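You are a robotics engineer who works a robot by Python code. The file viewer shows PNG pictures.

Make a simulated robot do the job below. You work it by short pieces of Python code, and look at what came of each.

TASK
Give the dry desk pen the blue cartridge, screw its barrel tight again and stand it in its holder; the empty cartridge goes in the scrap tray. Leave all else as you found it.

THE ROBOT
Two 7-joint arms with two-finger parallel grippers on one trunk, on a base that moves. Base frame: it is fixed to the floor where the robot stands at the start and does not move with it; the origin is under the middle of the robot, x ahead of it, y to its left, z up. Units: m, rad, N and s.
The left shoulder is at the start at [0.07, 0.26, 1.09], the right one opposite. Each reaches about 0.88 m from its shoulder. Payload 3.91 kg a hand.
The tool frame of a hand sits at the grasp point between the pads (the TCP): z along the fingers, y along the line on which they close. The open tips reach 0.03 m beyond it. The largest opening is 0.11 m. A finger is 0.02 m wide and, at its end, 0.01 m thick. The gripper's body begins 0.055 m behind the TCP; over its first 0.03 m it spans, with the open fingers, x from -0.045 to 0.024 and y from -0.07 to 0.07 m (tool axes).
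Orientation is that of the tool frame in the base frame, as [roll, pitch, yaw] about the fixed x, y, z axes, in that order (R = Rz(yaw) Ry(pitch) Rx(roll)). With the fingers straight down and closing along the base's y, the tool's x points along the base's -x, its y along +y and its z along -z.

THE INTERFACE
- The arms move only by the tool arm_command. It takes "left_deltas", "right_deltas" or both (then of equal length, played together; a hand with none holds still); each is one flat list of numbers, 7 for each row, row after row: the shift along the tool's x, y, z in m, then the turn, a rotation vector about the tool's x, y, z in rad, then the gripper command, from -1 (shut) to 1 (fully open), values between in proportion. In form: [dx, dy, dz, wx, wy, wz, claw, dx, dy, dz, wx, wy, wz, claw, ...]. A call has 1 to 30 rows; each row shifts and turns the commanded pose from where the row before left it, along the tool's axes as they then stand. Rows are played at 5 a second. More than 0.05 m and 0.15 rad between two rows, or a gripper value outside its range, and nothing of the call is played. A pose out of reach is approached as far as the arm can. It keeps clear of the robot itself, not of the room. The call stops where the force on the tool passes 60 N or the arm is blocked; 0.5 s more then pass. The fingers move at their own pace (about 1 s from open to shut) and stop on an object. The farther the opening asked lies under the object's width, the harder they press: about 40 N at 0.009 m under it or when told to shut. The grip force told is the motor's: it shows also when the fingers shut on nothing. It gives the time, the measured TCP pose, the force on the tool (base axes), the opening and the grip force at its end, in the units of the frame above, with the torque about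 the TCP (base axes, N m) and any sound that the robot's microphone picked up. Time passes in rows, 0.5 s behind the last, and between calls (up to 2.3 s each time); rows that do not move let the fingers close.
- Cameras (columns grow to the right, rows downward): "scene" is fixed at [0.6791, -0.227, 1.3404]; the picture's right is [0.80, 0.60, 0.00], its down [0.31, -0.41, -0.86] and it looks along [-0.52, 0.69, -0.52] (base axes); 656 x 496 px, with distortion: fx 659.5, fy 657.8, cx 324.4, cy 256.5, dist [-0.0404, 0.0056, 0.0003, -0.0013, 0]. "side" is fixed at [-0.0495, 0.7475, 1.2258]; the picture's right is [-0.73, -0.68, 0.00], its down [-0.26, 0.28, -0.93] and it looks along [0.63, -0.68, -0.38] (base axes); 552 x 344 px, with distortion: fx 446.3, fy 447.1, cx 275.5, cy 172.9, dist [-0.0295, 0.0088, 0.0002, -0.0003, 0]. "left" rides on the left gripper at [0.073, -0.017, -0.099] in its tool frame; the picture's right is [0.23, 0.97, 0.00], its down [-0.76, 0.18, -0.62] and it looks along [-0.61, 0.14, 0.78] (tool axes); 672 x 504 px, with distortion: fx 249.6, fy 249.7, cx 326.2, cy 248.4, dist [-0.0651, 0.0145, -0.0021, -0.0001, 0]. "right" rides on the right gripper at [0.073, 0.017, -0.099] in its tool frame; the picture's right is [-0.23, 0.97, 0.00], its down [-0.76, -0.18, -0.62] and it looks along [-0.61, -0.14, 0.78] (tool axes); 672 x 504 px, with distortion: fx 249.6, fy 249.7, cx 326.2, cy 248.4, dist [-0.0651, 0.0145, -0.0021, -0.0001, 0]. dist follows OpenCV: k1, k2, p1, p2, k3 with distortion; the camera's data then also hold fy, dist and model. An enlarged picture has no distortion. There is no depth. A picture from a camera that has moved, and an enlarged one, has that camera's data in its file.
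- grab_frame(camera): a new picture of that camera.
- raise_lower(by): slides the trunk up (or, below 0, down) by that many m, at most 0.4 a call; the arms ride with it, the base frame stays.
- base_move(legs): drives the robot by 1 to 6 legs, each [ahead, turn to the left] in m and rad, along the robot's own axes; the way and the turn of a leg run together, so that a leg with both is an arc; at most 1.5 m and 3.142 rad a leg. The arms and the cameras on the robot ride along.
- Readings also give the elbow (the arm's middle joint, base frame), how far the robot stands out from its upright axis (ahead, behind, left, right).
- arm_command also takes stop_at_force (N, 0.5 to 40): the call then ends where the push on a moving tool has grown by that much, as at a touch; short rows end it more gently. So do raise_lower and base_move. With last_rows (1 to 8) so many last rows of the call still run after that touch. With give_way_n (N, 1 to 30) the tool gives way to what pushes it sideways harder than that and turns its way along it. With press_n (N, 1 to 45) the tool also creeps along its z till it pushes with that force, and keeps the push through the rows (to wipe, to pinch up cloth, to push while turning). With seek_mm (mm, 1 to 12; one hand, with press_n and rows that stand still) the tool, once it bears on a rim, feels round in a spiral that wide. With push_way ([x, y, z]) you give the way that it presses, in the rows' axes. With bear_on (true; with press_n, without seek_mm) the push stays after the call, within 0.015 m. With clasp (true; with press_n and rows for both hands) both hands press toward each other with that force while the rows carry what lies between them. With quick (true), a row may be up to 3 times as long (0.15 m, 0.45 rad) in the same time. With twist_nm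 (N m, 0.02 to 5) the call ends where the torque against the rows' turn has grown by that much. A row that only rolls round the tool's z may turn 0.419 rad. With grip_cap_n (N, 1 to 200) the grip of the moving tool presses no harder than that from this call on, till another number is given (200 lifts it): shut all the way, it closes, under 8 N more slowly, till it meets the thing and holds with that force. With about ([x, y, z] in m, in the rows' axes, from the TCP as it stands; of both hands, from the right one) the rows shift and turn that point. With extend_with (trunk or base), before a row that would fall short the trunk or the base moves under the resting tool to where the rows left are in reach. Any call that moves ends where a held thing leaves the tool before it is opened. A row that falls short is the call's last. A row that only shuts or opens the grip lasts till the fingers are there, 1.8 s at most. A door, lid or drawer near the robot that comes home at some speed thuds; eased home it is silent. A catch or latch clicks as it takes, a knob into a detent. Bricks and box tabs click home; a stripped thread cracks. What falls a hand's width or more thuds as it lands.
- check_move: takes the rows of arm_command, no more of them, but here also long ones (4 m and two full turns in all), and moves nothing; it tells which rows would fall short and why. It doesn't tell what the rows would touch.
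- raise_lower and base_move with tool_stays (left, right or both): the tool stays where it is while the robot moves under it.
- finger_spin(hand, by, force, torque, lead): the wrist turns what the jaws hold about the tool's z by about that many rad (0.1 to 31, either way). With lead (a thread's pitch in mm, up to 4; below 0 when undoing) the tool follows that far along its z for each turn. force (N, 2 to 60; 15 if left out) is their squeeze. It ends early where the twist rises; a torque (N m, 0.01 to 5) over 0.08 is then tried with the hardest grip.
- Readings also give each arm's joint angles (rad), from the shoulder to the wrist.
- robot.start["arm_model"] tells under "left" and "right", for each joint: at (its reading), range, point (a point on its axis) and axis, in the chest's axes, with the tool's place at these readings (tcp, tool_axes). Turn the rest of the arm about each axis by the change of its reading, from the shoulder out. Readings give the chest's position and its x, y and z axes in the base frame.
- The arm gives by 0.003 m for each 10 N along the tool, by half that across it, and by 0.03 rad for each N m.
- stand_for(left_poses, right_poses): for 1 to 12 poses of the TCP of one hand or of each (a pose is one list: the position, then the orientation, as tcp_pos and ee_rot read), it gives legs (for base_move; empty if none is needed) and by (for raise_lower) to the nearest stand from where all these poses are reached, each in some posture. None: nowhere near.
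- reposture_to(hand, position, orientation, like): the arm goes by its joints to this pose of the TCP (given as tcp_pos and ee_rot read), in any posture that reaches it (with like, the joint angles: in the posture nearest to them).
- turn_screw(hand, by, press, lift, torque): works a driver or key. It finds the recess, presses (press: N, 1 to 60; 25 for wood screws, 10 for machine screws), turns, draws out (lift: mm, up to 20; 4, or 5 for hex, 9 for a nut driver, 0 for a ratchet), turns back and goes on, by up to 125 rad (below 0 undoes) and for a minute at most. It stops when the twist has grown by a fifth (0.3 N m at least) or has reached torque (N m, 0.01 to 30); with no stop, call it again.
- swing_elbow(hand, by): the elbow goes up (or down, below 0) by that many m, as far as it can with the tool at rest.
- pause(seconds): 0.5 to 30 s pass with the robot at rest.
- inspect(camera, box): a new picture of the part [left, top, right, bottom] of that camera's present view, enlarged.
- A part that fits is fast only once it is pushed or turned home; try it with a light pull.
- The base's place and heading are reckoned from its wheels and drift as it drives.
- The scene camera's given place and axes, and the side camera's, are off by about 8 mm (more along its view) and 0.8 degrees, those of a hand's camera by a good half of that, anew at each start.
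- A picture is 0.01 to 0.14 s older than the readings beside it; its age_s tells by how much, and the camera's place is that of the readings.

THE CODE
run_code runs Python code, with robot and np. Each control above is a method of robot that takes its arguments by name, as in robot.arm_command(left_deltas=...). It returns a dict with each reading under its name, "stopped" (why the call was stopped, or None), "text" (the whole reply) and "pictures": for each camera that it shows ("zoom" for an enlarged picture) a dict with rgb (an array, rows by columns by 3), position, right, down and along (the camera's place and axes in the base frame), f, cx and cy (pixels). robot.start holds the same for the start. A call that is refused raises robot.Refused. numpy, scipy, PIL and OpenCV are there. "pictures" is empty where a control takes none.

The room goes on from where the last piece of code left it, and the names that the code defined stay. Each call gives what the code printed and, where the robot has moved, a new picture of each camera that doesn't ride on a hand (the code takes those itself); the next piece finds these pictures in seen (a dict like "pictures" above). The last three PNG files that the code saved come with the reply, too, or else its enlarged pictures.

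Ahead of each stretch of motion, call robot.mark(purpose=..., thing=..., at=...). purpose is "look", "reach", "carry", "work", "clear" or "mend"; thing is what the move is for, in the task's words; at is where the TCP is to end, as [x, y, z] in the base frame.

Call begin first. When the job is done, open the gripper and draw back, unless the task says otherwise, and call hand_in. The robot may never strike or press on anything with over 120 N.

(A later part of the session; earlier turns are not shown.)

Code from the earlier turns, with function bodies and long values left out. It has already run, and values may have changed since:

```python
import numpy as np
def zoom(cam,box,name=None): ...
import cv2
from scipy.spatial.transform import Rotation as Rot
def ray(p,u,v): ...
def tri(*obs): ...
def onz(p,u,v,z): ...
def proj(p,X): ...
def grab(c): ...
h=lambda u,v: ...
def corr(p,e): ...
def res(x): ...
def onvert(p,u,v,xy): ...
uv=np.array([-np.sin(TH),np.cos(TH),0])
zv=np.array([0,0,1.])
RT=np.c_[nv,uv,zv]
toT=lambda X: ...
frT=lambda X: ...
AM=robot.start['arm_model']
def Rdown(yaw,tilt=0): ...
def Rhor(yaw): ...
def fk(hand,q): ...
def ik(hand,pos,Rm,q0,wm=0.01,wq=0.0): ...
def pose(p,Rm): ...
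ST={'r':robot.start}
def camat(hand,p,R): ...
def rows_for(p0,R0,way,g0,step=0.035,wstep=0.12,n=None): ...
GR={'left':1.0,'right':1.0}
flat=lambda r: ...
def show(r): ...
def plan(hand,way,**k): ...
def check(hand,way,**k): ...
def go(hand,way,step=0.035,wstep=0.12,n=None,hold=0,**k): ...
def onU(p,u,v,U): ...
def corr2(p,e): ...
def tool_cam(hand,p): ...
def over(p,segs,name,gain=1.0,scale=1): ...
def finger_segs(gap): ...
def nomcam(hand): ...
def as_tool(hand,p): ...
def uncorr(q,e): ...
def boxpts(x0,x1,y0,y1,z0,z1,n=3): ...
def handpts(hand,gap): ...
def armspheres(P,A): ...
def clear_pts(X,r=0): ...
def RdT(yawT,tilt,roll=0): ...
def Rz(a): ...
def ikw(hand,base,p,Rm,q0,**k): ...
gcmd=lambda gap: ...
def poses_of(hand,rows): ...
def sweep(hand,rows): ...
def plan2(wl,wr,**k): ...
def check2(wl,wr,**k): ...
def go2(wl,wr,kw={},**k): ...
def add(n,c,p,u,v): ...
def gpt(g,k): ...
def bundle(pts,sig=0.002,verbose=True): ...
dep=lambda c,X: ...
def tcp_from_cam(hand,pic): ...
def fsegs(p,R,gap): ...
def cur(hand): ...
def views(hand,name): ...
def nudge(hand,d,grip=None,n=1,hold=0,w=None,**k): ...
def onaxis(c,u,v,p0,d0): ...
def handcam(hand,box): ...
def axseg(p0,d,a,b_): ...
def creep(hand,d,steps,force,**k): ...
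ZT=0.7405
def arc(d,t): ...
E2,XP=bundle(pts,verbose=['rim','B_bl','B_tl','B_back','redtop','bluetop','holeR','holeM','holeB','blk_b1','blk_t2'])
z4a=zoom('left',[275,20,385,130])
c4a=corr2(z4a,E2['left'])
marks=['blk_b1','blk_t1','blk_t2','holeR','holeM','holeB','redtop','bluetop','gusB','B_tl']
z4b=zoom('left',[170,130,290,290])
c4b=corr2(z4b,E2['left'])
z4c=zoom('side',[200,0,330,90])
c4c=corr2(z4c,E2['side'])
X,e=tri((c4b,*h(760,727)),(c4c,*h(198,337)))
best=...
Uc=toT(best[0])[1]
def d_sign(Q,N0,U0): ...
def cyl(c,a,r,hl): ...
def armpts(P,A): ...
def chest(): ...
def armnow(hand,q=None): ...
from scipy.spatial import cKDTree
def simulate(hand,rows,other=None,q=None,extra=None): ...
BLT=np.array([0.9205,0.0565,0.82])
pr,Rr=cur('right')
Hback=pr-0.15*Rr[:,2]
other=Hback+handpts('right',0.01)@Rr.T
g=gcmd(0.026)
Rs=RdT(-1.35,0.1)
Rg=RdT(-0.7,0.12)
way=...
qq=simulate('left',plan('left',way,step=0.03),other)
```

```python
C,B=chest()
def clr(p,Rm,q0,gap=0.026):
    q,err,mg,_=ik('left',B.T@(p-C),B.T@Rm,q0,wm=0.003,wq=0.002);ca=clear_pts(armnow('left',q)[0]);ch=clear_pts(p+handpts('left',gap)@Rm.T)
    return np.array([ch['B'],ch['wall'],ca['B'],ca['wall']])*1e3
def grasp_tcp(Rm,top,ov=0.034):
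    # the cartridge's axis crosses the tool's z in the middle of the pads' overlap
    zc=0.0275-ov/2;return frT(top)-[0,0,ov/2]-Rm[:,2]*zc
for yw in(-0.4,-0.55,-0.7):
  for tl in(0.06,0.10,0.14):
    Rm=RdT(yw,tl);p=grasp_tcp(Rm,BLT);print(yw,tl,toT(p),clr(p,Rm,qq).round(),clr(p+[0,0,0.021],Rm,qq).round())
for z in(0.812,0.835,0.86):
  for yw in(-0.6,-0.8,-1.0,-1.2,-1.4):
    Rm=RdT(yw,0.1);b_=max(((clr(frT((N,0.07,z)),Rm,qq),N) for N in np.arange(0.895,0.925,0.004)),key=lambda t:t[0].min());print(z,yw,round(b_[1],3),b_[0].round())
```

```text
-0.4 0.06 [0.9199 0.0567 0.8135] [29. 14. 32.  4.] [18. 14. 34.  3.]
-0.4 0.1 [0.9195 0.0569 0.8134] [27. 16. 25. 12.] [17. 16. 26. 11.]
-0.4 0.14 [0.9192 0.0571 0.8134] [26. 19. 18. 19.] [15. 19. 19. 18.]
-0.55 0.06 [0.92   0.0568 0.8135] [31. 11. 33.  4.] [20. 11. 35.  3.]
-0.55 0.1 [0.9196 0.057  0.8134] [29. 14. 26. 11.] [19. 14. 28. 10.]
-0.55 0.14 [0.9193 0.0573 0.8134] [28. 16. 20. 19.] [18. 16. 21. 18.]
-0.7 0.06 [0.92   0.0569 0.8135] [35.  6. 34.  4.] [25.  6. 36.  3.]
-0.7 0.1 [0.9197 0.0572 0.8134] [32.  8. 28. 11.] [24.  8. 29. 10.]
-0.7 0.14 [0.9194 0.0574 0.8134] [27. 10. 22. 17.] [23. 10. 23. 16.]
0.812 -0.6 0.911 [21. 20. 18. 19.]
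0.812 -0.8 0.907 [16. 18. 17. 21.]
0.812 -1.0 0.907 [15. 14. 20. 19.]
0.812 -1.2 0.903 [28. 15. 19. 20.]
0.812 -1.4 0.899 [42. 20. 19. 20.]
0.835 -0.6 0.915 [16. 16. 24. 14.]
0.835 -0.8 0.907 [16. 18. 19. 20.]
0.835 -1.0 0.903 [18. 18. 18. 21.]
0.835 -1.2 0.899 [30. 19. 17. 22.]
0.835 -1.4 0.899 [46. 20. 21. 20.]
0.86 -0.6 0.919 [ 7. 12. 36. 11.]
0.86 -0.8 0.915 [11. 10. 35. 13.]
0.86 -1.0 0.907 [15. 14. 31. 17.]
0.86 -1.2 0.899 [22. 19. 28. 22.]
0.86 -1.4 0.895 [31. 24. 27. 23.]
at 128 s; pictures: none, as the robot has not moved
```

```python
H_AT2=cur('right');pr,Rr=H_AT2
g=gcmd(0.026);Rs=RdT(-1.35,0.1)
wl=[(frT((0.885,0.345,0.92)),Rs,g),(frT((0.895,0.31,0.865)),Rs,g)];wr=[(pr-0.13*Rr[:,2],Rr,-1)]
check2(wl,wr,step=0.03)
a,b=plan2(wl,wr,step=0.03);_=simulate('right',b)
```

```text
10 every row is in reach {'B': 0.06, 'A': 0.328, 'wall': 0.023, 'table': 0.098} {'B': 0.171, 'A': 0.118, 'wall': 0.243, 'table': 0.389}
[0.713 0.142 1.176] hand B171 w239 red389 | arm B217 A51 w322 other9000 err0.0 [ 0.94 -0.27 -1.61  1.63  0.26 -0.58 -2.3 ]
[0.704 0.13  1.176] hand B176 w248 red394 | arm B222 A53 w331 other9000 err0.0 [ 0.96 -0.24 -1.65  1.69  0.3  -0.61 -2.28]
[0.696 0.119 1.176] hand B181 w256 red398 | arm B227 A54 w339 other9000 err0.0 [ 0.97 -0.21 -1.67  1.74  0.33 -0.63 -2.29]
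[0.688 0.107 1.176] hand B187 w265 red403 | arm B232 A53 w343 other9000 err0.0 [ 0.98 -0.18 -1.69  1.8   0.36 -0.66 -2.3 ]
[0.679 0.095 1.176] hand B192 w273 red409 | arm B237 A52 w344 other9000 err0.0 [ 0.98 -0.15 -1.71  1.85  0.39 -0.68 -2.32]
[0.671 0.084 1.176] hand B198 w282 red415 | arm B242 A51 w346 other9000 err0.0 [ 0.98 -0.12 -1.72  1.9   0.41 -0.69 -2.34]
[0.662 0.072 1.176] hand B204 w290 red421 | arm B248 A52 w348 other9000 err0.0 [ 0.98 -0.09 -1.74  1.95  0.44 -0.71 -2.36]
[0.654 0.06  1.176] hand B210 w299 red428 | arm B254 A53 w350 other9000 err0.0 [ 0.97 -0.06 -1.75  2.    0.47 -0.72 -2.39]
[0.645 0.048 1.176] hand B215 w307 red435 | arm B260 A55 w354 other9000 err0.0 [ 0.97 -0.04 -1.76  2.05  0.5  -0.74 -2.42]
[0.641 0.043 1.176] hand B218 w311 red439 | arm B263 A57 w356 other9000 err0.0 [ 0.97 -0.02 -1.77  2.08  0.51 -0.74 -2.44]
at 128 s; pictures: scene, side
```

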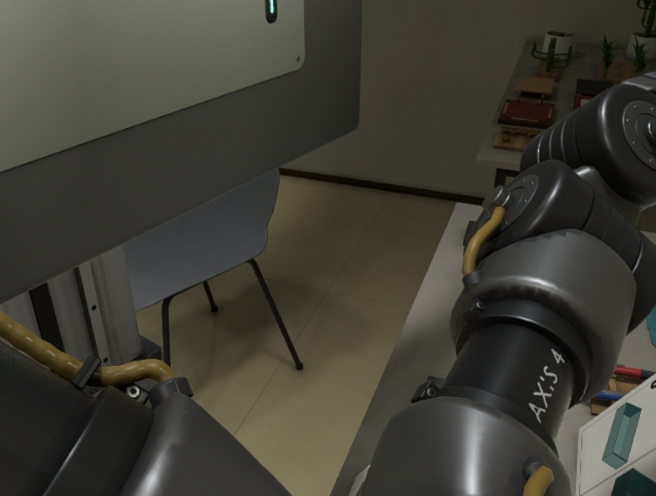

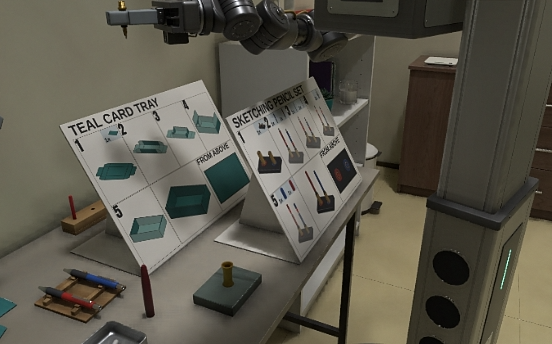

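```python
q0=np.array(ST['r']['right_joint angles']);q1=np.array([0.606,-0.023,-1.386,2.061,0.108,-0.688,-2.625])
print([round(clear_pts(armnow('right',q0+(q1-q0)*t)[0])['A'],3) for t in np.linspace(0,1,6)])
wr=[(pr-0.13*Rr[:,2]+[0,0,0.03],Rr,-1)]
robot.mark(purpose="reach",thing="blue cartridge",at=[float(x) for x in grasp_tcp(RdT(-0.55,0.125),BLT)])
r=go2(wl,wr,step=0.03);print(r['left_elbow'],r['right_elbow'],r['chest position'])
def status():
    for hd in('left','right'):
        p,R=cur(hd);print(hd,toT(p),'hand',{k:round(v*1e3) for k,v in clear_pts(p+handpts(hd,ST['r'][hd+'_finger_gap'])@R.T).items()},'arm',{k:round(v*1e3) for k,v in clear_pts(armnow(hd)[0]).items()})
status()
L5=grab('left');over(corr2(L5,E2['left']),[[XP[n]] for n in marks[:-1]],'a.png',1.4,2)
```

```text
[np.float64(0.047), np.float64(0.047), np.float64(0.047), np.float64(0.046), np.float64(0.048), np.float64(0.056)]
t 130.0 stopped: None
left [0.7614, 0.5628, 0.8631] [-3.135, 0.099, 2.095] F [-0.5, 1.0, -0.3] T [-0.01, 0.01, 0.0] gap 0.0262 0.0 q [0.881, 1.004, -1.122, 1.03, -1.218, -0.126, 0.431]
right [0.6016, 0.2321, 1.2042] [-1.699, -1.559, -0.192] F [-0.1, -0.2, 1.0] T [-0.01, -0.02, 0.03] gap 0.0098 30.6 q [0.85, -0.024, -1.55, 2.126, 0.274, -0.805, -2.459]
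  > left joints allow a turn about the tool's z of: [4.014, -2.793]
  > right joints allow a turn about the tool's z of: [3.665, -0.698]
[0.5291, 0.5635, 1.2071] [0.628, -0.2205, 1.0905] [0.2753, -0.0011, 1.3386]
left [0.8946 0.3101 0.8628] hand {'B': 61, 'A': 329, 'wall': 24} arm {'B': 75, 'A': 270, 'wall': 37}
right [0.6431 0.0416 1.2046] hand {'B': 237, 'A': 151, 'wall': 308} arm {'B': 270, 'A': 51, 'wall': 374}
at 130 s; pictures: scene, side, a.png
```

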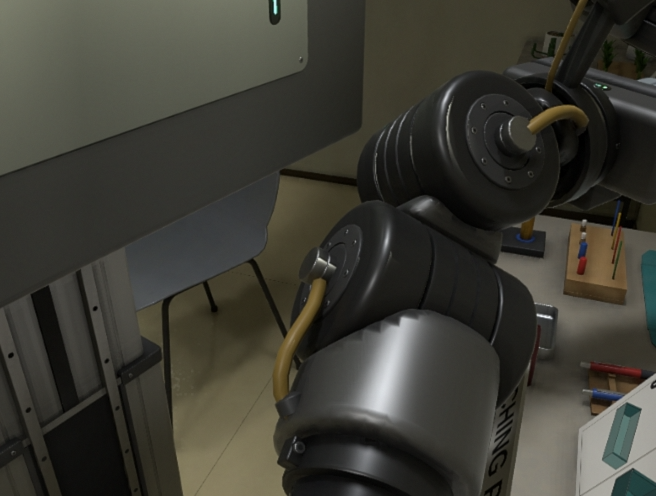

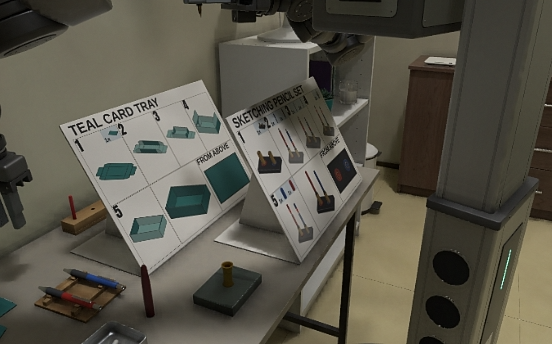

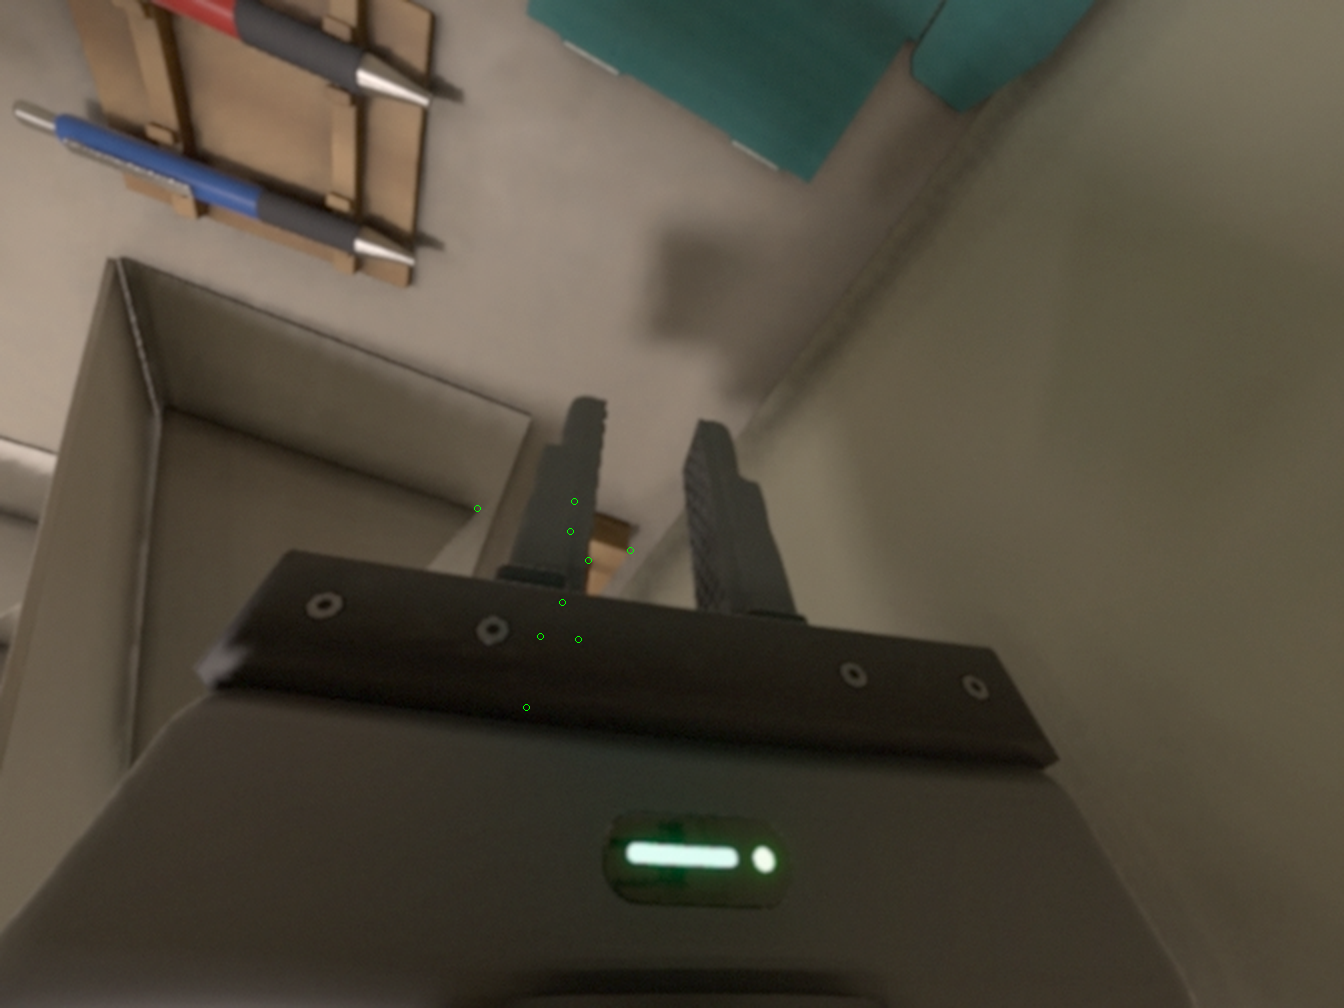

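```python
def ikmin(hand,pos,Rm,q):
    rg=np.array(AM[hand]['range']);q=np.array(q,float)
    for k in range(25):
        p,R,P,A=fk(hand,q);e=np.r_[pos-p,0.3*cv2.Rodrigues(Rm@R.T)[0].ravel()]
        J=np.r_[np.cross(A,p-P).T,0.3*A.T];dq=J.T@np.linalg.solve(J@J.T+1e-6*np.eye(6),e)
        q=np.clip(q+dq*min(1,0.05/(np.abs(dq).max()+1e-9)),rg[:,0],rg[:,1])
    return q,np.linalg.norm(e)
def simulate(hand,rows,other=None,q=None,extra=None):
    C,B=chest();q=np.array(ST['r'][hand+'_joint angles']) if q is None else q
    for p,R,g in poses_of(hand,rows):
        q,err=ikmin(hand,B.T@(p-C),B.T@R,q)
        Xa,P=armnow(hand,q);Xh=p+handpts(hand,max(g,0.008))@R.T
        if extra is not None:Xh=np.r_[Xh,p+extra@R.T]
        ca,ch=clear_pts(Xa),clear_pts(Xh);Q=Xh@RT
        red=np.hypot(np.maximum(0,np.linalg.norm(Q[:,:2]-[0.9223,0.157],axis=1)-0.004),np.maximum(0,Q[:,2]-0.82)).min()
        do=cKDTree(other).query(np.r_[Xa,Xh])[0].min() if other is not None else 9
        print(toT(p).round(3),f"hand B{ch['B']*1e3:.0f} w{ch['wall']*1e3:.0f} red{red*1e3:.0f} | arm B{ca['B']*1e3:.0f} A{ca['A']*1e3:.0f} w{ca['wall']*1e3:.0f} other{do*1e3:.0f} err{err*1e3:.1f}",q.round(2),'blue in tool',(R.T@(frT(BLT)-p)).round(3))
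    return q
pr,Rr=cur('right');other=np.r_[pr+handpts('right',0.01)@Rr.T,armnow('right')[0]]
Rg=RdT(-0.55,0.125);PG=grasp_tcp(Rg,BLT)
way_in=[(frT((0.898,0.26,0.862)),Rs,g),(frT((0.899,0.11,0.86)),Rs,g),(frT((0.901,0.086,0.838)),RdT(-1.15,0.105),g),(frT((0.908,0.072,0.824)),RdT(-0.8,0.11),g)]
qq=simulate('left',plan('left',way_in+[(PG,Rg,g)],step=0.025,wstep=0.1),other)
check('left',way_in+[(PG,Rg,g)],step=0.025,wstep=0.1)
```

```text
[0.895 0.298 0.863] hand B52 w23 red129 | arm B67 A268 w36 other154 err0.0 [ 0.88  1.   -1.12  1.05 -1.22 -0.14  0.46] blue in tool [-0.236 -0.028  0.067]
[0.897 0.275 0.862] hand B40 w21 red105 | arm B50 A264 w32 other152 err0.0 [ 0.88  0.97 -1.11  1.09 -1.23 -0.17  0.51] blue in tool [-0.213 -0.025  0.064]
[0.898 0.251 0.862] hand B38 w20 red83 | arm B36 A260 w28 other149 err0.0 [ 0.89  0.94 -1.11  1.13 -1.24 -0.21  0.57] blue in tool [-0.19  -0.021  0.061]
[0.898 0.228 0.862] hand B35 w20 red60 | arm B31 A255 w25 other146 err0.0 [ 0.89  0.91 -1.11  1.15 -1.25 -0.24  0.62] blue in tool [-0.167 -0.016  0.059]
[0.898 0.204 0.861] hand B32 w20 red38 | arm B30 A250 w22 other143 err0.0 [ 0.9   0.88 -1.11  1.17 -1.26 -0.26  0.66] blue in tool [-0.144 -0.011  0.056]
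[0.899 0.181 0.861] hand B33 w20 red20 | arm B30 A243 w19 other139 err0.0 [ 0.91  0.84 -1.11  1.19 -1.28 -0.29  0.71] blue in tool [-0.121 -0.006  0.053]
[0.899 0.157 0.861] hand B33 w20 red15 | arm B30 A234 w16 other132 err0.0 [ 0.92  0.8  -1.11  1.19 -1.29 -0.31  0.75] blue in tool [-0.098 -0.001  0.051]
[0.899 0.134 0.86 ] hand B33 w20 red15 | arm B30 A226 w14 other125 err0.0 [ 0.93  0.76 -1.12  1.19 -1.3  -0.34  0.79] blue in tool [-0.076  0.004  0.048]
[0.899 0.11  0.86 ] hand B33 w19 red34 | arm B30 A217 w11 other117 err0.0 [ 0.94  0.72 -1.12  1.19 -1.31 -0.36  0.82] blue in tool [-0.053  0.009  0.045]
[0.9   0.099 0.85 ] hand B33 w18 red40 | arm B24 A208 w13 other113 err0.0 [ 0.93  0.69 -1.12  1.16 -1.28 -0.38  0.9 ] blue in tool [-0.043  0.006  0.034]
[0.901 0.087 0.839] hand B31 w18 red48 | arm B21 A199 w14 other108 err0.0 [ 0.91  0.65 -1.11  1.13 -1.26 -0.41  0.98] blue in tool [-0.034  0.006  0.023]
[0.903 0.083 0.835] hand B24 w17 red49 | arm B19 A193 w15 other106 err0.0 [ 0.9   0.64 -1.09  1.11 -1.25 -0.43  1.06] blue in tool [-0.03   0.003  0.018]
[0.905 0.079 0.831] hand B15 w17 red50 | arm B19 A188 w15 other103 err0.0 [ 0.89  0.62 -1.08  1.1  -1.24 -0.45  1.14] blue in tool [-0.026  0.001  0.014]
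[0.906 0.075 0.827] hand B14 w17 red51 | arm B19 A182 w15 other100 err0.0 [ 0.88  0.61 -1.06  1.08 -1.23 -0.47  1.21] blue in tool [-0.022 -0.001  0.01 ]
[0.909 0.071 0.823] hand B17 w17 red54 | arm B19 A177 w15 other96 err0.0 [ 0.88  0.59 -1.05  1.06 -1.22 -0.5   1.29] blue in tool [-0.018 -0.002  0.005]
[0.913 0.066 0.819] hand B21 w16 red58 | arm B21 A171 w15 other90 err0.0 [ 0.87  0.57 -1.03  1.03 -1.2  -0.52  1.36] blue in tool [-0.012 -0.002  0.001]
[0.917 0.06  0.815] hand B27 w16 red59 | arm B24 A165 w14 other84 err0.0 [ 0.87  0.55 -1.02  1.   -1.19 -0.54  1.42] blue in tool [-0.005 -0.001 -0.004]
[0.919 0.057 0.813] hand B29 w15 red58 | arm B25 A162 w14 other81 err0.0 [ 0.87  0.54 -1.01  0.98 -1.18 -0.55  1.46] blue in tool [-0.002 -0.    -0.006]
18 rows: every row is in reach
at 130 s; pictures: scene, side
```

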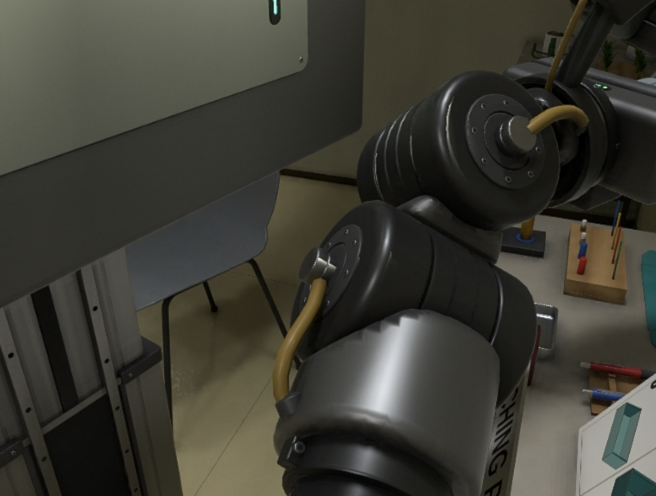

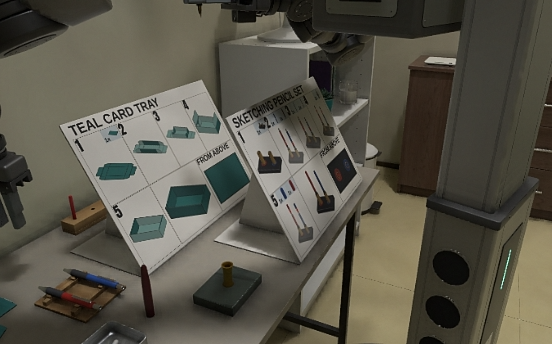

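```python
lean=lambda a,Rm:Rot.from_rotvec(-uv*a).as_matrix()@Rm
Rs2=lean(0.02,Rs);print((-Rs2[:,2])@RT,(-Rs[:,2])@RT)
r=go('left',[(frT((0.898,0.26,0.863)),Rs2,g),(frT((0.899,0.11,0.86)),Rs2,g)],step=0.02,hold=1);status();print(r['chest position'])
z6=zoom('left',[250,150,420,300]);c6=corr2(z6,E2['left']);over(c6,[[XP[n]] for n in marks[:-1]],'a.png',1.8,2)
```

```text
[-0.0418  0.0974  0.9944] [-0.0219  0.0974  0.995 ]
t 132.8 stopped: None
left [0.8257, 0.3732, 0.8628] [3.121, 0.105, 2.094] F [1.0, 0.2, -0.6] T [-0.02, -0.02, 0.02] gap 0.0262 0.1 q [0.929, 0.723, -1.103, 1.21, -1.302, -0.382, 0.826]
right [0.6016, 0.232, 1.2043] [-1.681, -1.559, -0.213] F [-0.1, 0.0, -0.2] T [0.01, -0.04, -0.01] gap 0.0097 31.1 q [0.85, -0.026, -1.55, 2.126, 0.274, -0.805, -2.459]
  > left joints allow a turn about the tool's z of: [4.363, -2.269]
left [0.8998 0.1096 0.8622] hand {'B': 31, 'A': 254, 'wall': 20} arm {'B': 28, 'A': 217, 'wall': 14}
right [0.6431 0.0416 1.2047] hand {'B': 237, 'A': 151, 'wall': 309} arm {'B': 270, 'A': 50, 'wall': 374}
[0.2753, -0.0013, 1.3386]
at 133 s; pictures: scene, side, a.png
```

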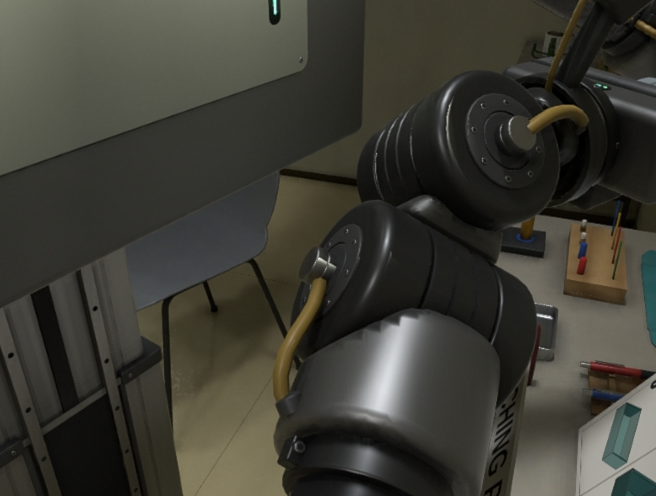

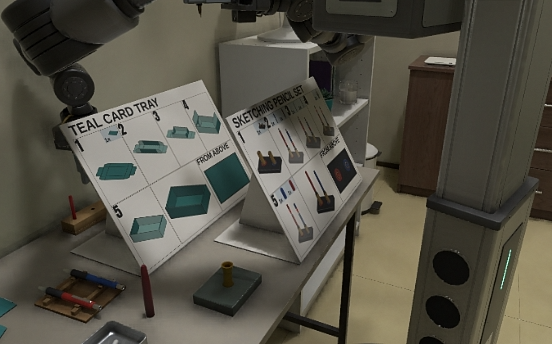

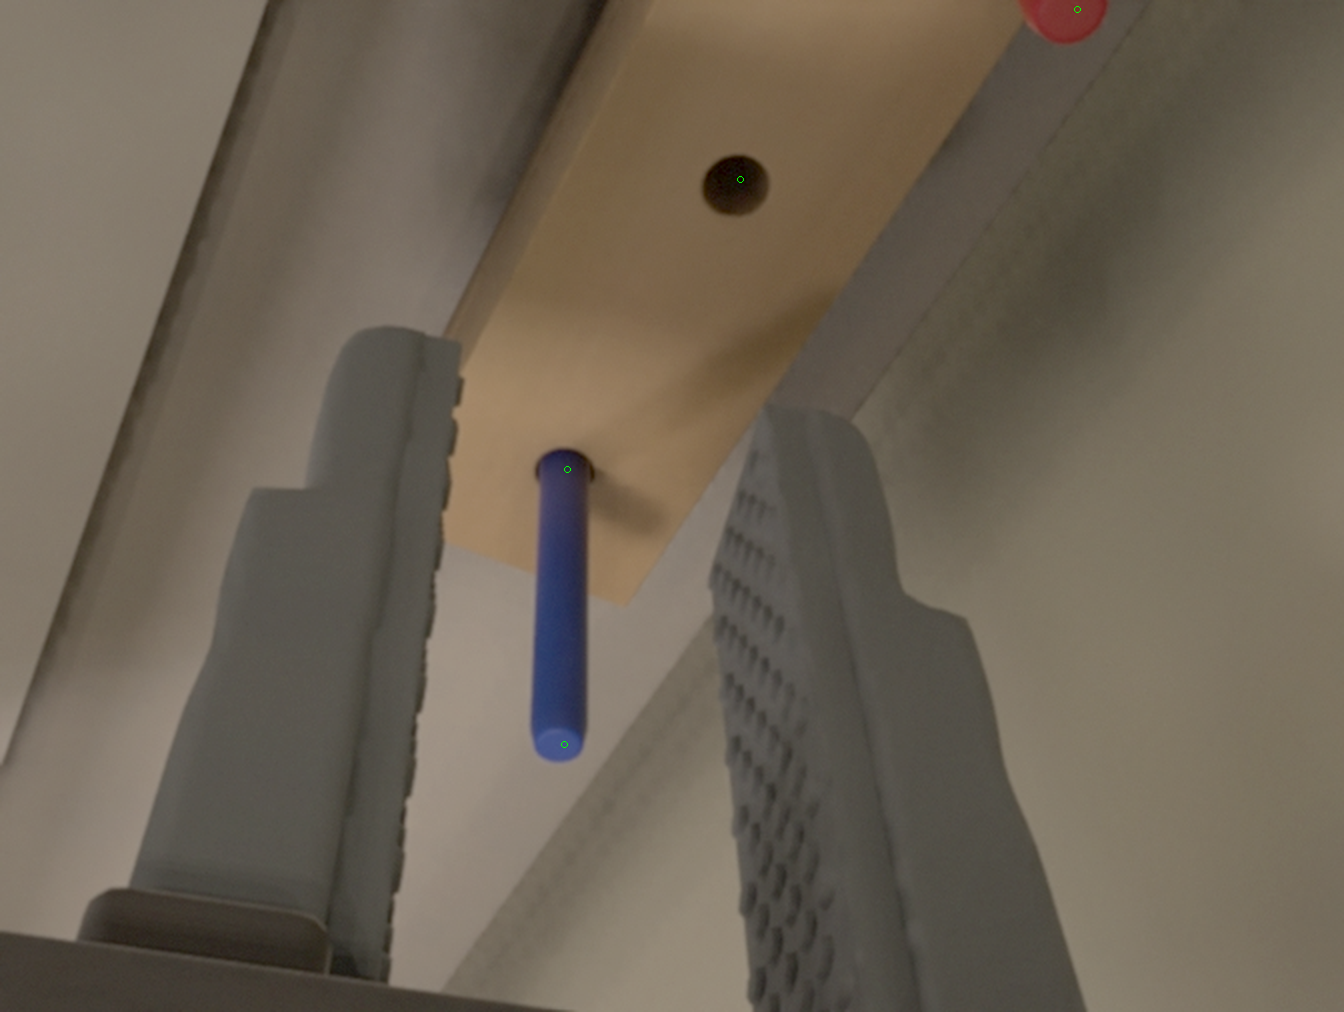

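```python
bt=toT(onz(c6,*h(558,745),0.82));bh=toT(onz(c6,*h(564,471),0.766));print(bt,bh)
BLT=np.array([(bt[0]+bh[0])/2,(bt[1]+bh[1])/2,0.82]);PG=grasp_tcp(Rg,BLT)
way=[(frT((0.901,0.086,0.838)),lean(0.01,RdT(-1.15,0.105)),g),(frT((0.909,0.072,0.824)),RdT(-0.8,0.11),g),(PG,Rg,g)]
r=go('left',way,step=0.01,wstep=0.08,stop_at_force=5);status()
pl,Rl=cur('left')
z7=zoom('left',[260,140,400,300]);c7=corr2(z7,E2['left']);over(c7,[[frT(BLT)],[frT((BLT[0],BLT[1],0.766))],[pl+Rl[:,2]*0.0105+[0,0,0.017],pl+Rl[:,2]*0.0105-[0,0,0.037]]],'a.png',1.8,2)
```

```text
[0.9199 0.0567 0.82  ] [0.9197 0.0568 0.766 ]
t 136.3 stopped: None
left [0.8603, 0.3309, 0.8121] [3.133, 0.122, 2.891] F [0.0, -0.6, -0.3] T [0.0, -0.02, -0.04] gap 0.0262 0.0 q [0.867, 0.536, -1.026, 0.984, -1.173, -0.553, 1.459]
right [0.6016, 0.2322, 1.2042] [-1.696, -1.558, -0.199] F [0.1, 0.5, -0.8] T [0.01, 0.0, -0.01] gap 0.0097 31.2 q [0.85, -0.026, -1.552, 2.126, 0.274, -0.805, -2.461]
  > left joints allow a turn about the tool's z of: [5.236, -4.538]
left [0.9191 0.0586 0.8119] hand {'B': 29, 'A': 233, 'wall': 16} arm {'B': 24, 'A': 162, 'wall': 15}
right [0.6432 0.0417 1.2047] hand {'B': 237, 'A': 151, 'wall': 308} arm {'B': 270, 'A': 51, 'wall': 374}
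at 136 s; pictures: scene, side, a.png
```

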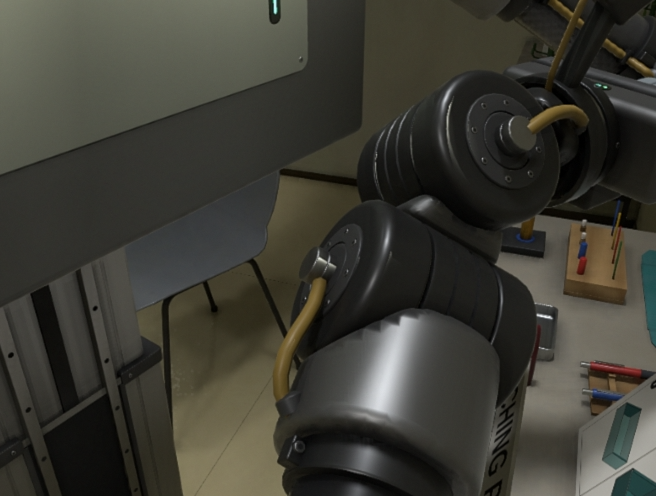

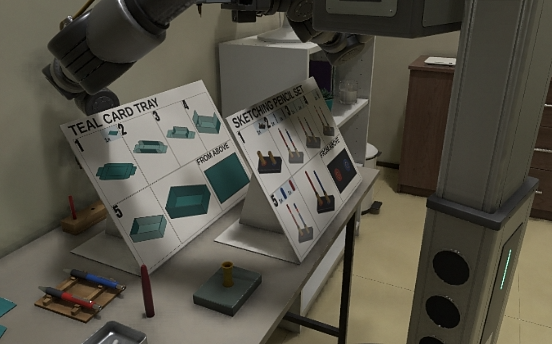

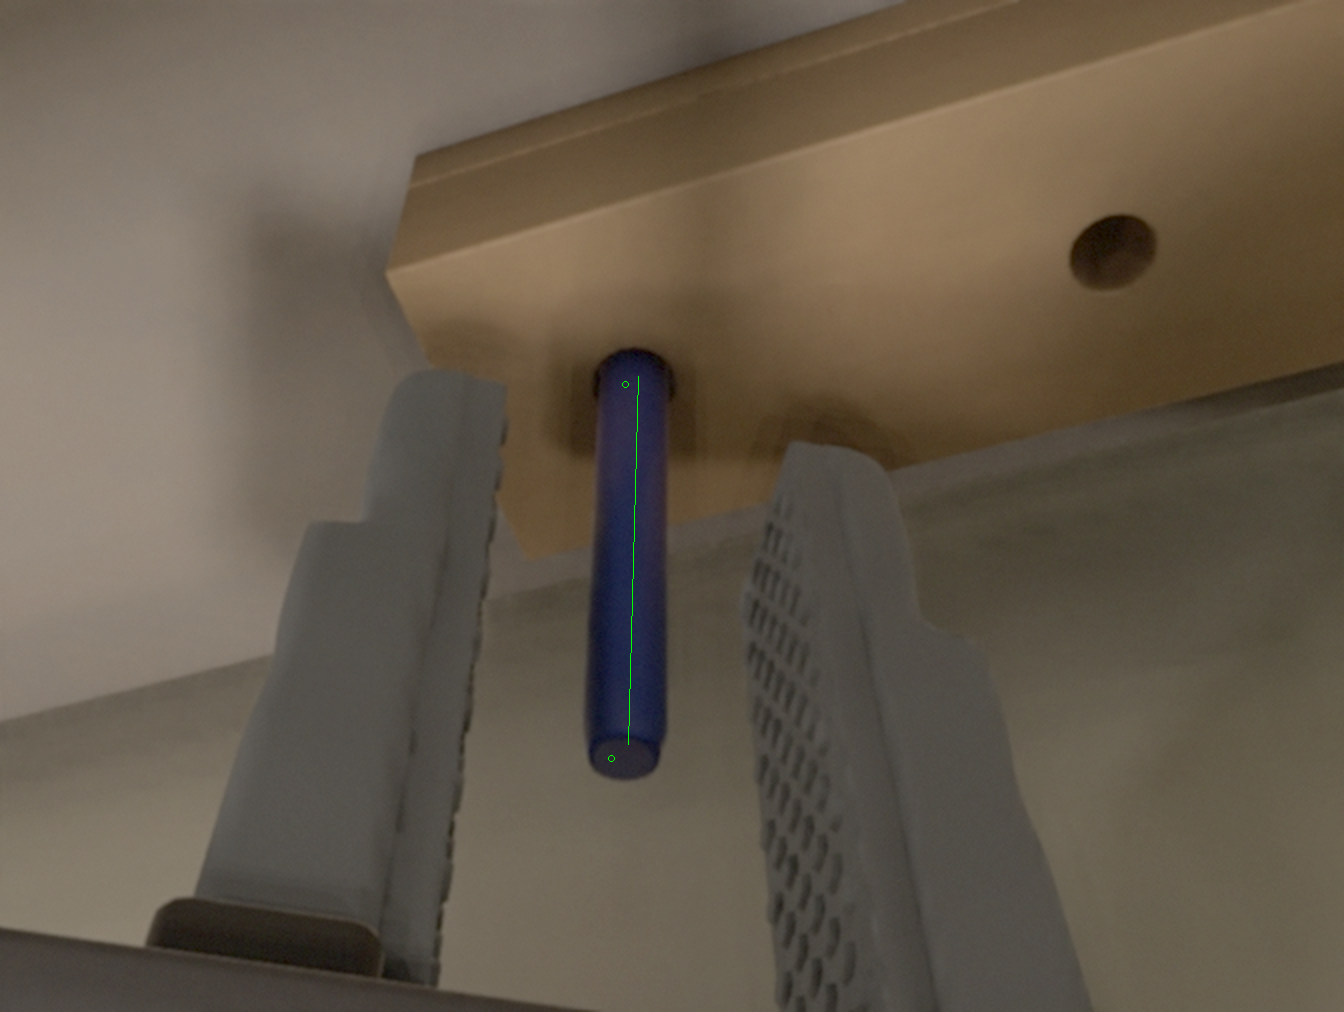

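```python
gc=gcmd(0.0025)
r=show(robot.arm_command(left_deltas=flat([[0]*6+[gcmd(0.014)],[0]*6+[gc],[0]*6+[gc]]),grip_cap_n=22));GR['left']=gc
BLUEGRIP=cur('left');pl,Rl=BLUEGRIP
tipT=Rl.T@(frT((BLT[0],BLT[1],0.82-0.072))-pl);axT=Rl.T@(-zv);print(tipT,axT)
z8=zoom('left',[260,140,400,300]);c8=corr2(z8,E2['left']);over(c8,[],'a.png',1.8,2)
extra=np.array([tipT-axT*t for t in(0,0.01,0.02,0.03)])
def rot_about_cart(yawT,ptip):
    """hand pose with the cartridge upright and its tip at ptip"""
    Rm=Rz(yawT+0.55)@Rl;return frT(ptip)-Rm@tipT,Rm,gc
t0=toT(pl+Rl@tipT);print(t0)
way_out=[rot_about_cart(-0.58,t0+[0,0,0.0225]),rot_about_cart(-0.85,(0.909,0.06,t0[2]+0.028)),rot_about_cart(-1.15,(0.902,0.062,t0[2]+0.042)),rot_about_cart(-1.45,(0.899,0.065,t0[2]+0.065)),rot_about_cart(-1.57,(0.899,0.07,t0[2]+0.11)),rot_about_cart(-1.57,(0.899,0.08,t0[2]+0.2)),rot_about_cart(-1.4,(0.895,0.09,1.04))]
qq=simulate('left',plan('left',way_out,step=0.02,wstep=0.1),other,extra=extra)
```

```text
t 137.9 stopped: None
left [0.8604, 0.3291, 0.8122] [3.135, 0.122, 2.893] F [-0.6, -0.4, -0.4] T [-0.01, 0.02, -0.02] gap 0.0062 32.1 q [0.867, 0.532, -1.025, 0.981, -1.173, -0.553, 1.457]
right [0.6017, 0.2321, 1.2042] [-1.692, -1.558, -0.202] F [-1.0, 0.9, 0.3] T [0.03, -0.04, -0.02] gap 0.0097 30.6 q [0.85, -0.026, -1.552, 2.126, 0.274, -0.805, -2.461]
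  > left joints allow a turn about the tool's z of: [5.236, -4.538]
[ 0.0068 -0.0003  0.0635] [ 0.1225 -0.0071  0.9924]
[0.9198 0.0567 0.748 ]
[0.919 0.057 0.822] hand B24 w15 red66 | arm B24 A166 w12 other83 err0.0 [ 0.88  0.54 -1.02  1.01 -1.2  -0.56  1.47] blue in tool [-0.001  0.     0.002]
[0.918 0.058 0.835] hand B18 w15 red74 | arm B24 A174 w11 other87 err0.0 [ 0.89  0.56 -1.02  1.06 -1.24 -0.55  1.47] blue in tool [-0.     0.     0.015]
[0.914 0.059 0.837] hand B17 w15 red74 | arm B22 A178 w12 other91 err0.0 [ 0.89  0.58 -1.03  1.08 -1.25 -0.53  1.39] blue in tool [-0.004  0.002  0.018]
[0.91  0.06  0.839] hand B17 w16 red74 | arm B20 A181 w14 other94 err0.0 [ 0.89  0.59 -1.05  1.11 -1.25 -0.51  1.32] blue in tool [-0.007  0.005  0.02 ]
[0.907 0.061 0.842] hand B18 w17 red74 | arm B20 A185 w14 other97 err0.0 [ 0.9   0.6  -1.06  1.13 -1.26 -0.49  1.24] blue in tool [-0.008  0.007  0.024]
[0.905 0.062 0.847] hand B20 w17 red76 | arm B20 A190 w14 other100 err0.0 [ 0.91  0.62 -1.07  1.15 -1.27 -0.47  1.17] blue in tool [-0.009  0.01   0.028]
[0.903 0.062 0.851] hand B22 w18 red78 | arm B21 A194 w14 other102 err0.0 [ 0.92  0.63 -1.09  1.16 -1.28 -0.44  1.09] blue in tool [-0.009  0.012  0.033]
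[0.901 0.063 0.857] hand B25 w18 red80 | arm B24 A199 w13 other104 err0.0 [ 0.94  0.64 -1.1   1.18 -1.3  -0.42  1.01] blue in tool [-0.008  0.015  0.039]
[0.9   0.064 0.865] hand B28 w19 red81 | arm B29 A204 w11 other106 err0.0 [ 0.95  0.64 -1.11  1.19 -1.31 -0.4   0.94] blue in tool [-0.007  0.016  0.046]
[0.899 0.065 0.872] hand B28 w20 red83 | arm B34 A208 w9 other106 err0.0 [ 0.97  0.65 -1.12  1.2  -1.33 -0.38  0.86] blue in tool [-0.006  0.018  0.053]
[0.899 0.067 0.883] hand B24 w21 red87 | arm B42 A214 w7 other107 err0.0 [ 0.99  0.66 -1.13  1.23 -1.36 -0.36  0.81] blue in tool [-0.004  0.019  0.064]
[0.899 0.069 0.902] hand B18 w22 red90 | arm B58 A222 w5 other109 err0.0 [ 1.02  0.68 -1.13  1.26 -1.41 -0.34  0.79] blue in tool [-0.003  0.02   0.084]
[0.899 0.071 0.922] hand B19 w23 red94 | arm B74 A231 w4 other111 err0.0 [ 1.05  0.7  -1.12  1.3  -1.45 -0.32  0.78] blue in tool [-0.002  0.02   0.103]
[0.899 0.073 0.941] hand B20 w22 red101 | arm B91 A244 w5 other115 err0.3 [ 1.1   0.72 -1.17  1.35 -1.47 -0.28  0.83] blue in tool [-0.001  0.02   0.122]
[0.899 0.075 0.96 ] hand B22 w22 red112 | arm B109 A255 w7 other120 err0.3 [ 1.17  0.74 -1.24  1.39 -1.47 -0.23  0.88] blue in tool [-0.001  0.02   0.141]
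[0.899 0.077 0.979] hand B34 w22 red124 | arm B127 A264 w10 other125 err0.2 [ 1.23  0.77 -1.3   1.43 -1.47 -0.17  0.92] blue in tool [-0.001  0.02   0.161]
[0.899 0.079 0.998] hand B51 w22 red138 | arm B145 A273 w12 other130 err0.2 [ 1.3   0.78 -1.36  1.47 -1.47 -0.13  0.95] blue in tool [-0.001  0.02   0.18 ]
[0.899 0.082 1.018] hand B58 w23 red154 | arm B163 A282 w16 other136 err0.2 [ 1.37  0.8  -1.41  1.51 -1.47 -0.08  1.  ] blue in tool [-0.001  0.02   0.199]
[0.898 0.084 1.037] hand B63 w23 red170 | arm B182 A291 w21 other141 err0.1 [ 1.43  0.82 -1.46  1.54 -1.47 -0.04  1.07] blue in tool [-0.001  0.019  0.219]
[0.897 0.086 1.056] hand B66 w23 red187 | arm B200 A300 w26 other146 err0.1 [ 1.5   0.83 -1.51  1.57 -1.47 -0.    1.13] blue in tool [-0.002  0.019  0.238]
[0.896 0.088 1.075] hand B73 w24 red204 | arm B218 A306 w31 other149 err0.1 [ 1.57  0.84 -1.55  1.6  -1.47  0.04  1.19] blue in tool [-0.002  0.018  0.257]
[0.895 0.09  1.094] hand B78 w24 red221 | arm B237 A310 w35 other152 err0.1 [ 1.63  0.84 -1.6   1.63 -1.47  0.08  1.24] blue in tool [-0.003  0.017  0.277]
[0.895 0.091 1.104] hand B81 w25 red230 | arm B246 A312 w36 other153 err0.0 [ 1.67  0.85 -1.62  1.64 -1.47  0.1   1.27] blue in tool [-0.003  0.017  0.287]
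at 138 s; pictures: scene, side, a.png
```

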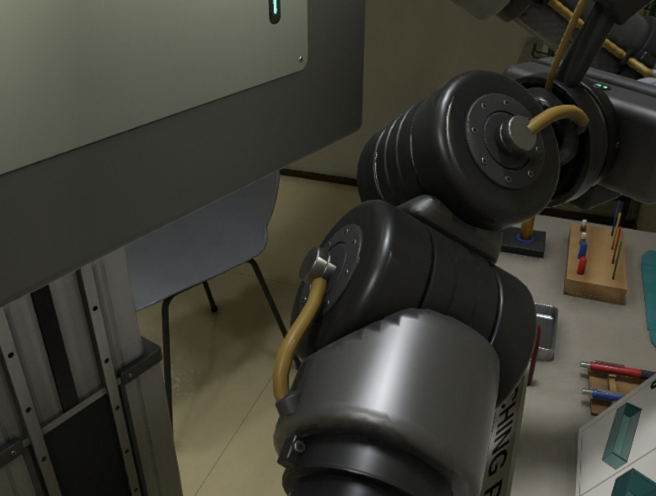

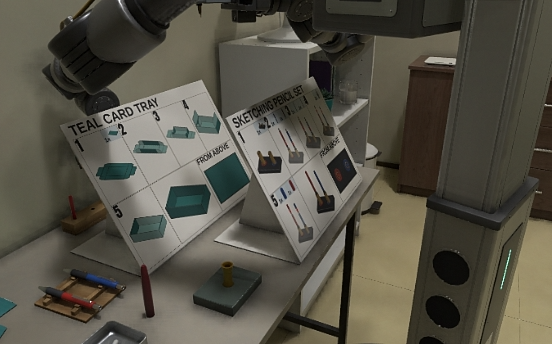

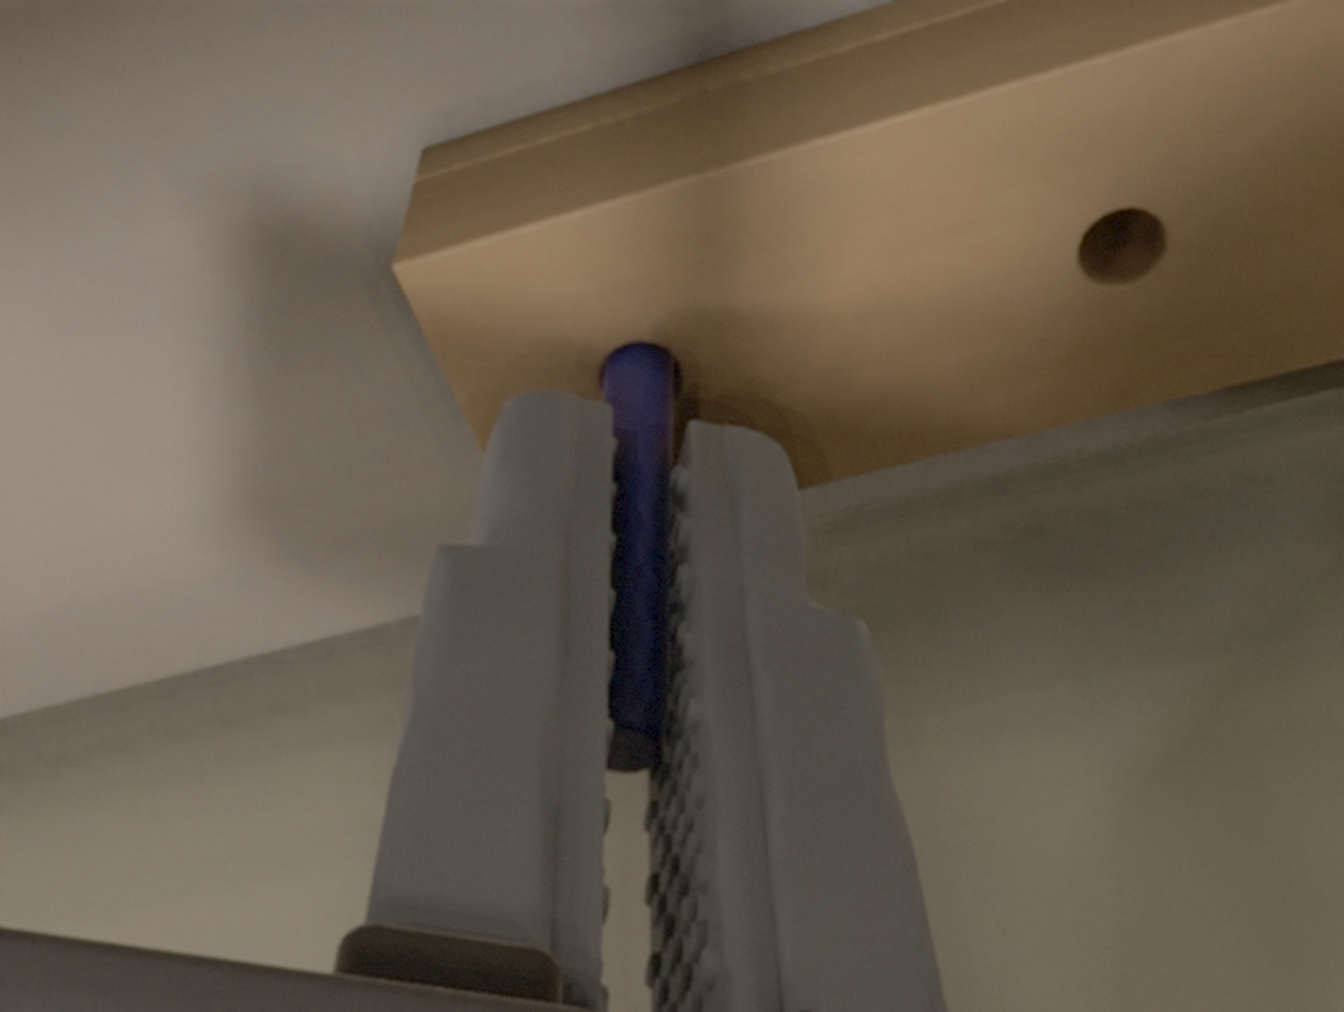

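```python
def rac(yawT,ptip,ln=0):
    Rm=lean(ln,Rz(yawT+0.55)@Rl);return frT(ptip)-Rm@tipT,Rm,gc
z0=t0[2]
out1=[rac(-0.58,t0+[0,0,0.0225]),rac(-0.85,(0.909,0.06,z0+0.028)),rac(-1.15,(0.903,0.064,z0+0.04),0.01),rac(-1.4,(0.901,0.08,z0+0.058),0.028)]
out2=[rac(-1.5,(0.901,0.13,z0+0.09),0.04),rac(-1.5,(0.90,0.26,z0+0.17),0.04),rac(-1.3,(0.87,0.31,1.03),0.02)]
qq=simulate('left',plan('left',out1+out2,step=0.025,wstep=0.1),other,extra=extra)
```

```text
[0.919 0.057 0.824] hand B23 w15 red68 | arm B24 A168 w12 other84 err0.0 [ 0.88  0.55 -1.02  1.02 -1.21 -0.56  1.48] blue in tool [-0.     0.     0.004]
[0.917 0.058 0.836] hand B18 w15 red74 | arm B24 A175 w11 other88 err0.0 [ 0.89  0.57 -1.02  1.07 -1.25 -0.55  1.45] blue in tool [-0.001  0.001  0.016]
[0.913 0.059 0.838] hand B17 w15 red74 | arm B21 A179 w13 other92 err0.0 [ 0.89  0.58 -1.03  1.09 -1.25 -0.52  1.37] blue in tool [-0.005  0.003  0.018]
[0.909 0.06  0.84 ] hand B17 w16 red74 | arm B20 A183 w14 other95 err0.0 [ 0.89  0.6  -1.05  1.11 -1.25 -0.5   1.3 ] blue in tool [-0.008  0.005  0.021]
[0.906 0.062 0.843] hand B19 w17 red74 | arm B20 A187 w15 other99 err0.0 [ 0.9   0.61 -1.06  1.14 -1.26 -0.48  1.22] blue in tool [-0.009  0.007  0.025]
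[0.904 0.063 0.847] hand B21 w17 red75 | arm B19 A191 w15 other102 err0.0 [ 0.91  0.62 -1.08  1.16 -1.27 -0.46  1.14] blue in tool [-0.01   0.01   0.029]
[0.902 0.065 0.851] hand B24 w18 red76 | arm B20 A196 w16 other105 err0.0 [ 0.92  0.63 -1.09  1.18 -1.27 -0.44  1.06] blue in tool [-0.01   0.012  0.033]
[0.901 0.07  0.857] hand B26 w19 red73 | arm B23 A203 w16 other108 err0.0 [ 0.93  0.66 -1.1   1.2  -1.28 -0.42  0.98] blue in tool [-0.014  0.013  0.04 ]
[0.9   0.076 0.865] hand B28 w21 red70 | arm B26 A209 w16 other111 err0.0 [ 0.94  0.68 -1.12  1.23 -1.29 -0.4   0.9 ] blue in tool [-0.018  0.013  0.048]
[0.899 0.086 0.873] hand B26 w23 red65 | arm B30 A217 w17 other115 err0.0 [ 0.95  0.71 -1.12  1.26 -1.3  -0.38  0.83] blue in tool [-0.025  0.014  0.057]
[0.899 0.107 0.886] hand B20 w24 red52 | arm B40 A231 w18 other124 err0.0 [ 0.96  0.76 -1.11  1.3  -1.33 -0.36  0.79] blue in tool [-0.043  0.012  0.073]
[0.898 0.127 0.9  ] hand B14 w25 red37 | arm B49 A244 w19 other133 err0.0 [ 0.97  0.81 -1.11  1.34 -1.35 -0.33  0.74] blue in tool [-0.062  0.012  0.089]
[0.898 0.148 0.913] hand B13 w25 red35 | arm B60 A254 w21 other141 err0.0 [ 0.97  0.86 -1.09  1.37 -1.36 -0.31  0.73] blue in tool [-0.08   0.011  0.104]
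[0.898 0.169 0.925] hand B14 w25 red46 | arm B71 A261 w23 other146 err0.0 [ 0.98  0.91 -1.08  1.39 -1.38 -0.28  0.71] blue in tool [-0.1    0.009  0.119]
[0.898 0.19  0.938] hand B15 w25 red65 | arm B83 A269 w25 other150 err0.0 [ 0.99  0.96 -1.07  1.4  -1.4  -0.25  0.69] blue in tool [-0.119  0.007  0.135]
[0.898 0.211 0.951] hand B15 w25 red86 | arm B95 A277 w27 other155 err0.0 [ 1.    1.   -1.06  1.41 -1.42 -0.23  0.67] blue in tool [-0.138  0.005  0.15 ]
[0.897 0.232 0.964] hand B21 w26 red109 | arm B111 A285 w29 other159 err0.0 [ 1.01  1.04 -1.05  1.41 -1.44 -0.2   0.64] blue in tool [-0.157  0.003  0.165]
[0.897 0.253 0.977] hand B34 w26 red132 | arm B129 A292 w31 other163 err0.0 [ 1.03  1.08 -1.04  1.4  -1.46 -0.17  0.6 ] blue in tool [-0.176  0.002  0.181]
[0.894 0.267 0.995] hand B51 w29 red155 | arm B150 A302 w36 other168 err0.8 [ 1.08  1.13 -1.08  1.43 -1.47 -0.13  0.63] blue in tool [-0.188 -0.001  0.201]
[0.888 0.277 1.017] hand B58 w34 red179 | arm B173 A309 w44 other168 err1.9 [ 1.17  1.17 -1.17  1.48 -1.47 -0.08  0.7 ] blue in tool [-0.196 -0.006  0.224]
[0.882 0.287 1.039] hand B63 w39 red203 | arm B196 A314 w51 other167 err2.9 [ 1.29  1.22 -1.28  1.52 -1.47 -0.03  0.76] blue in tool [-0.203 -0.01   0.247]
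[0.877 0.296 1.061] hand B71 w44 red226 | arm B219 A320 w57 other167 err4.5 [ 1.43  1.26 -1.41  1.56 -1.47  0.02  0.81] blue in tool [-0.211 -0.016  0.27 ]
[0.871 0.306 1.083] hand B85 w49 red251 | arm B242 A325 w62 other167 err6.9 [ 1.59  1.29 -1.56  1.59 -1.47  0.07  0.86] blue in tool [-0.218 -0.022  0.293]
[0.868 0.311 1.094] hand B93 w52 red263 | arm B254 A328 w65 other167 err4.7 [ 1.7   1.3  -1.67  1.6  -1.47  0.1   0.88] blue in tool [-0.222 -0.025  0.304]
at 138 s; pictures: none, as the robot has not moved
```

```python
out1=[rac(-0.57,t0+[0,0,0.024]),rac(-0.85,(0.909,0.06,z0+0.029)),rac(-1.15,(0.903,0.064,z0+0.04),0.01),rac(-1.4,(0.901,0.08,z0+0.058),0.028)]
robot.mark(purpose="carry",thing="blue cartridge",at=[0.368,0.362,1.03])
r=go('left',out1,step=0.006,wstep=0.07,stop_at_force=5);status();print(r['chest position'])
z9=zoom('left',[240,110,420,300]);c9=corr2(z9,E2['left']);over(c9,[[XP[n]] for n in marks[:-1]],'a.png',1.8,2)
```

```text
t 142.3 stopped: None
left [0.8343, 0.3467, 0.87] [3.103, 0.133, 2.038] F [0.2, -0.1, -0.6] T [-0.03, 0.0, 0.01] gap 0.0062 31.9 q [0.939, 0.698, -1.107, 1.255, -1.3, -0.394, 0.831]
right [0.6017, 0.2322, 1.2042] [-1.702, -1.559, -0.192] F [-0.6, 0.4, -0.2] T [-0.02, 0.0, -0.02] gap 0.0097 30.9 q [0.85, -0.026, -1.552, 2.126, 0.274, -0.805, -2.461]
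  > left joints allow a turn about the tool's z of: [4.363, -2.269]
left [0.8995 0.0815 0.8699] hand {'B': 28, 'A': 249, 'wall': 22} arm {'B': 27, 'A': 213, 'wall': 18}
right [0.6432 0.0417 1.2046] hand {'B': 237, 'A': 151, 'wall': 308} arm {'B': 270, 'A': 51, 'wall': 374}
[0.2753, -0.0012, 1.339]
at 142 s; pictures: scene, side, a.png
```

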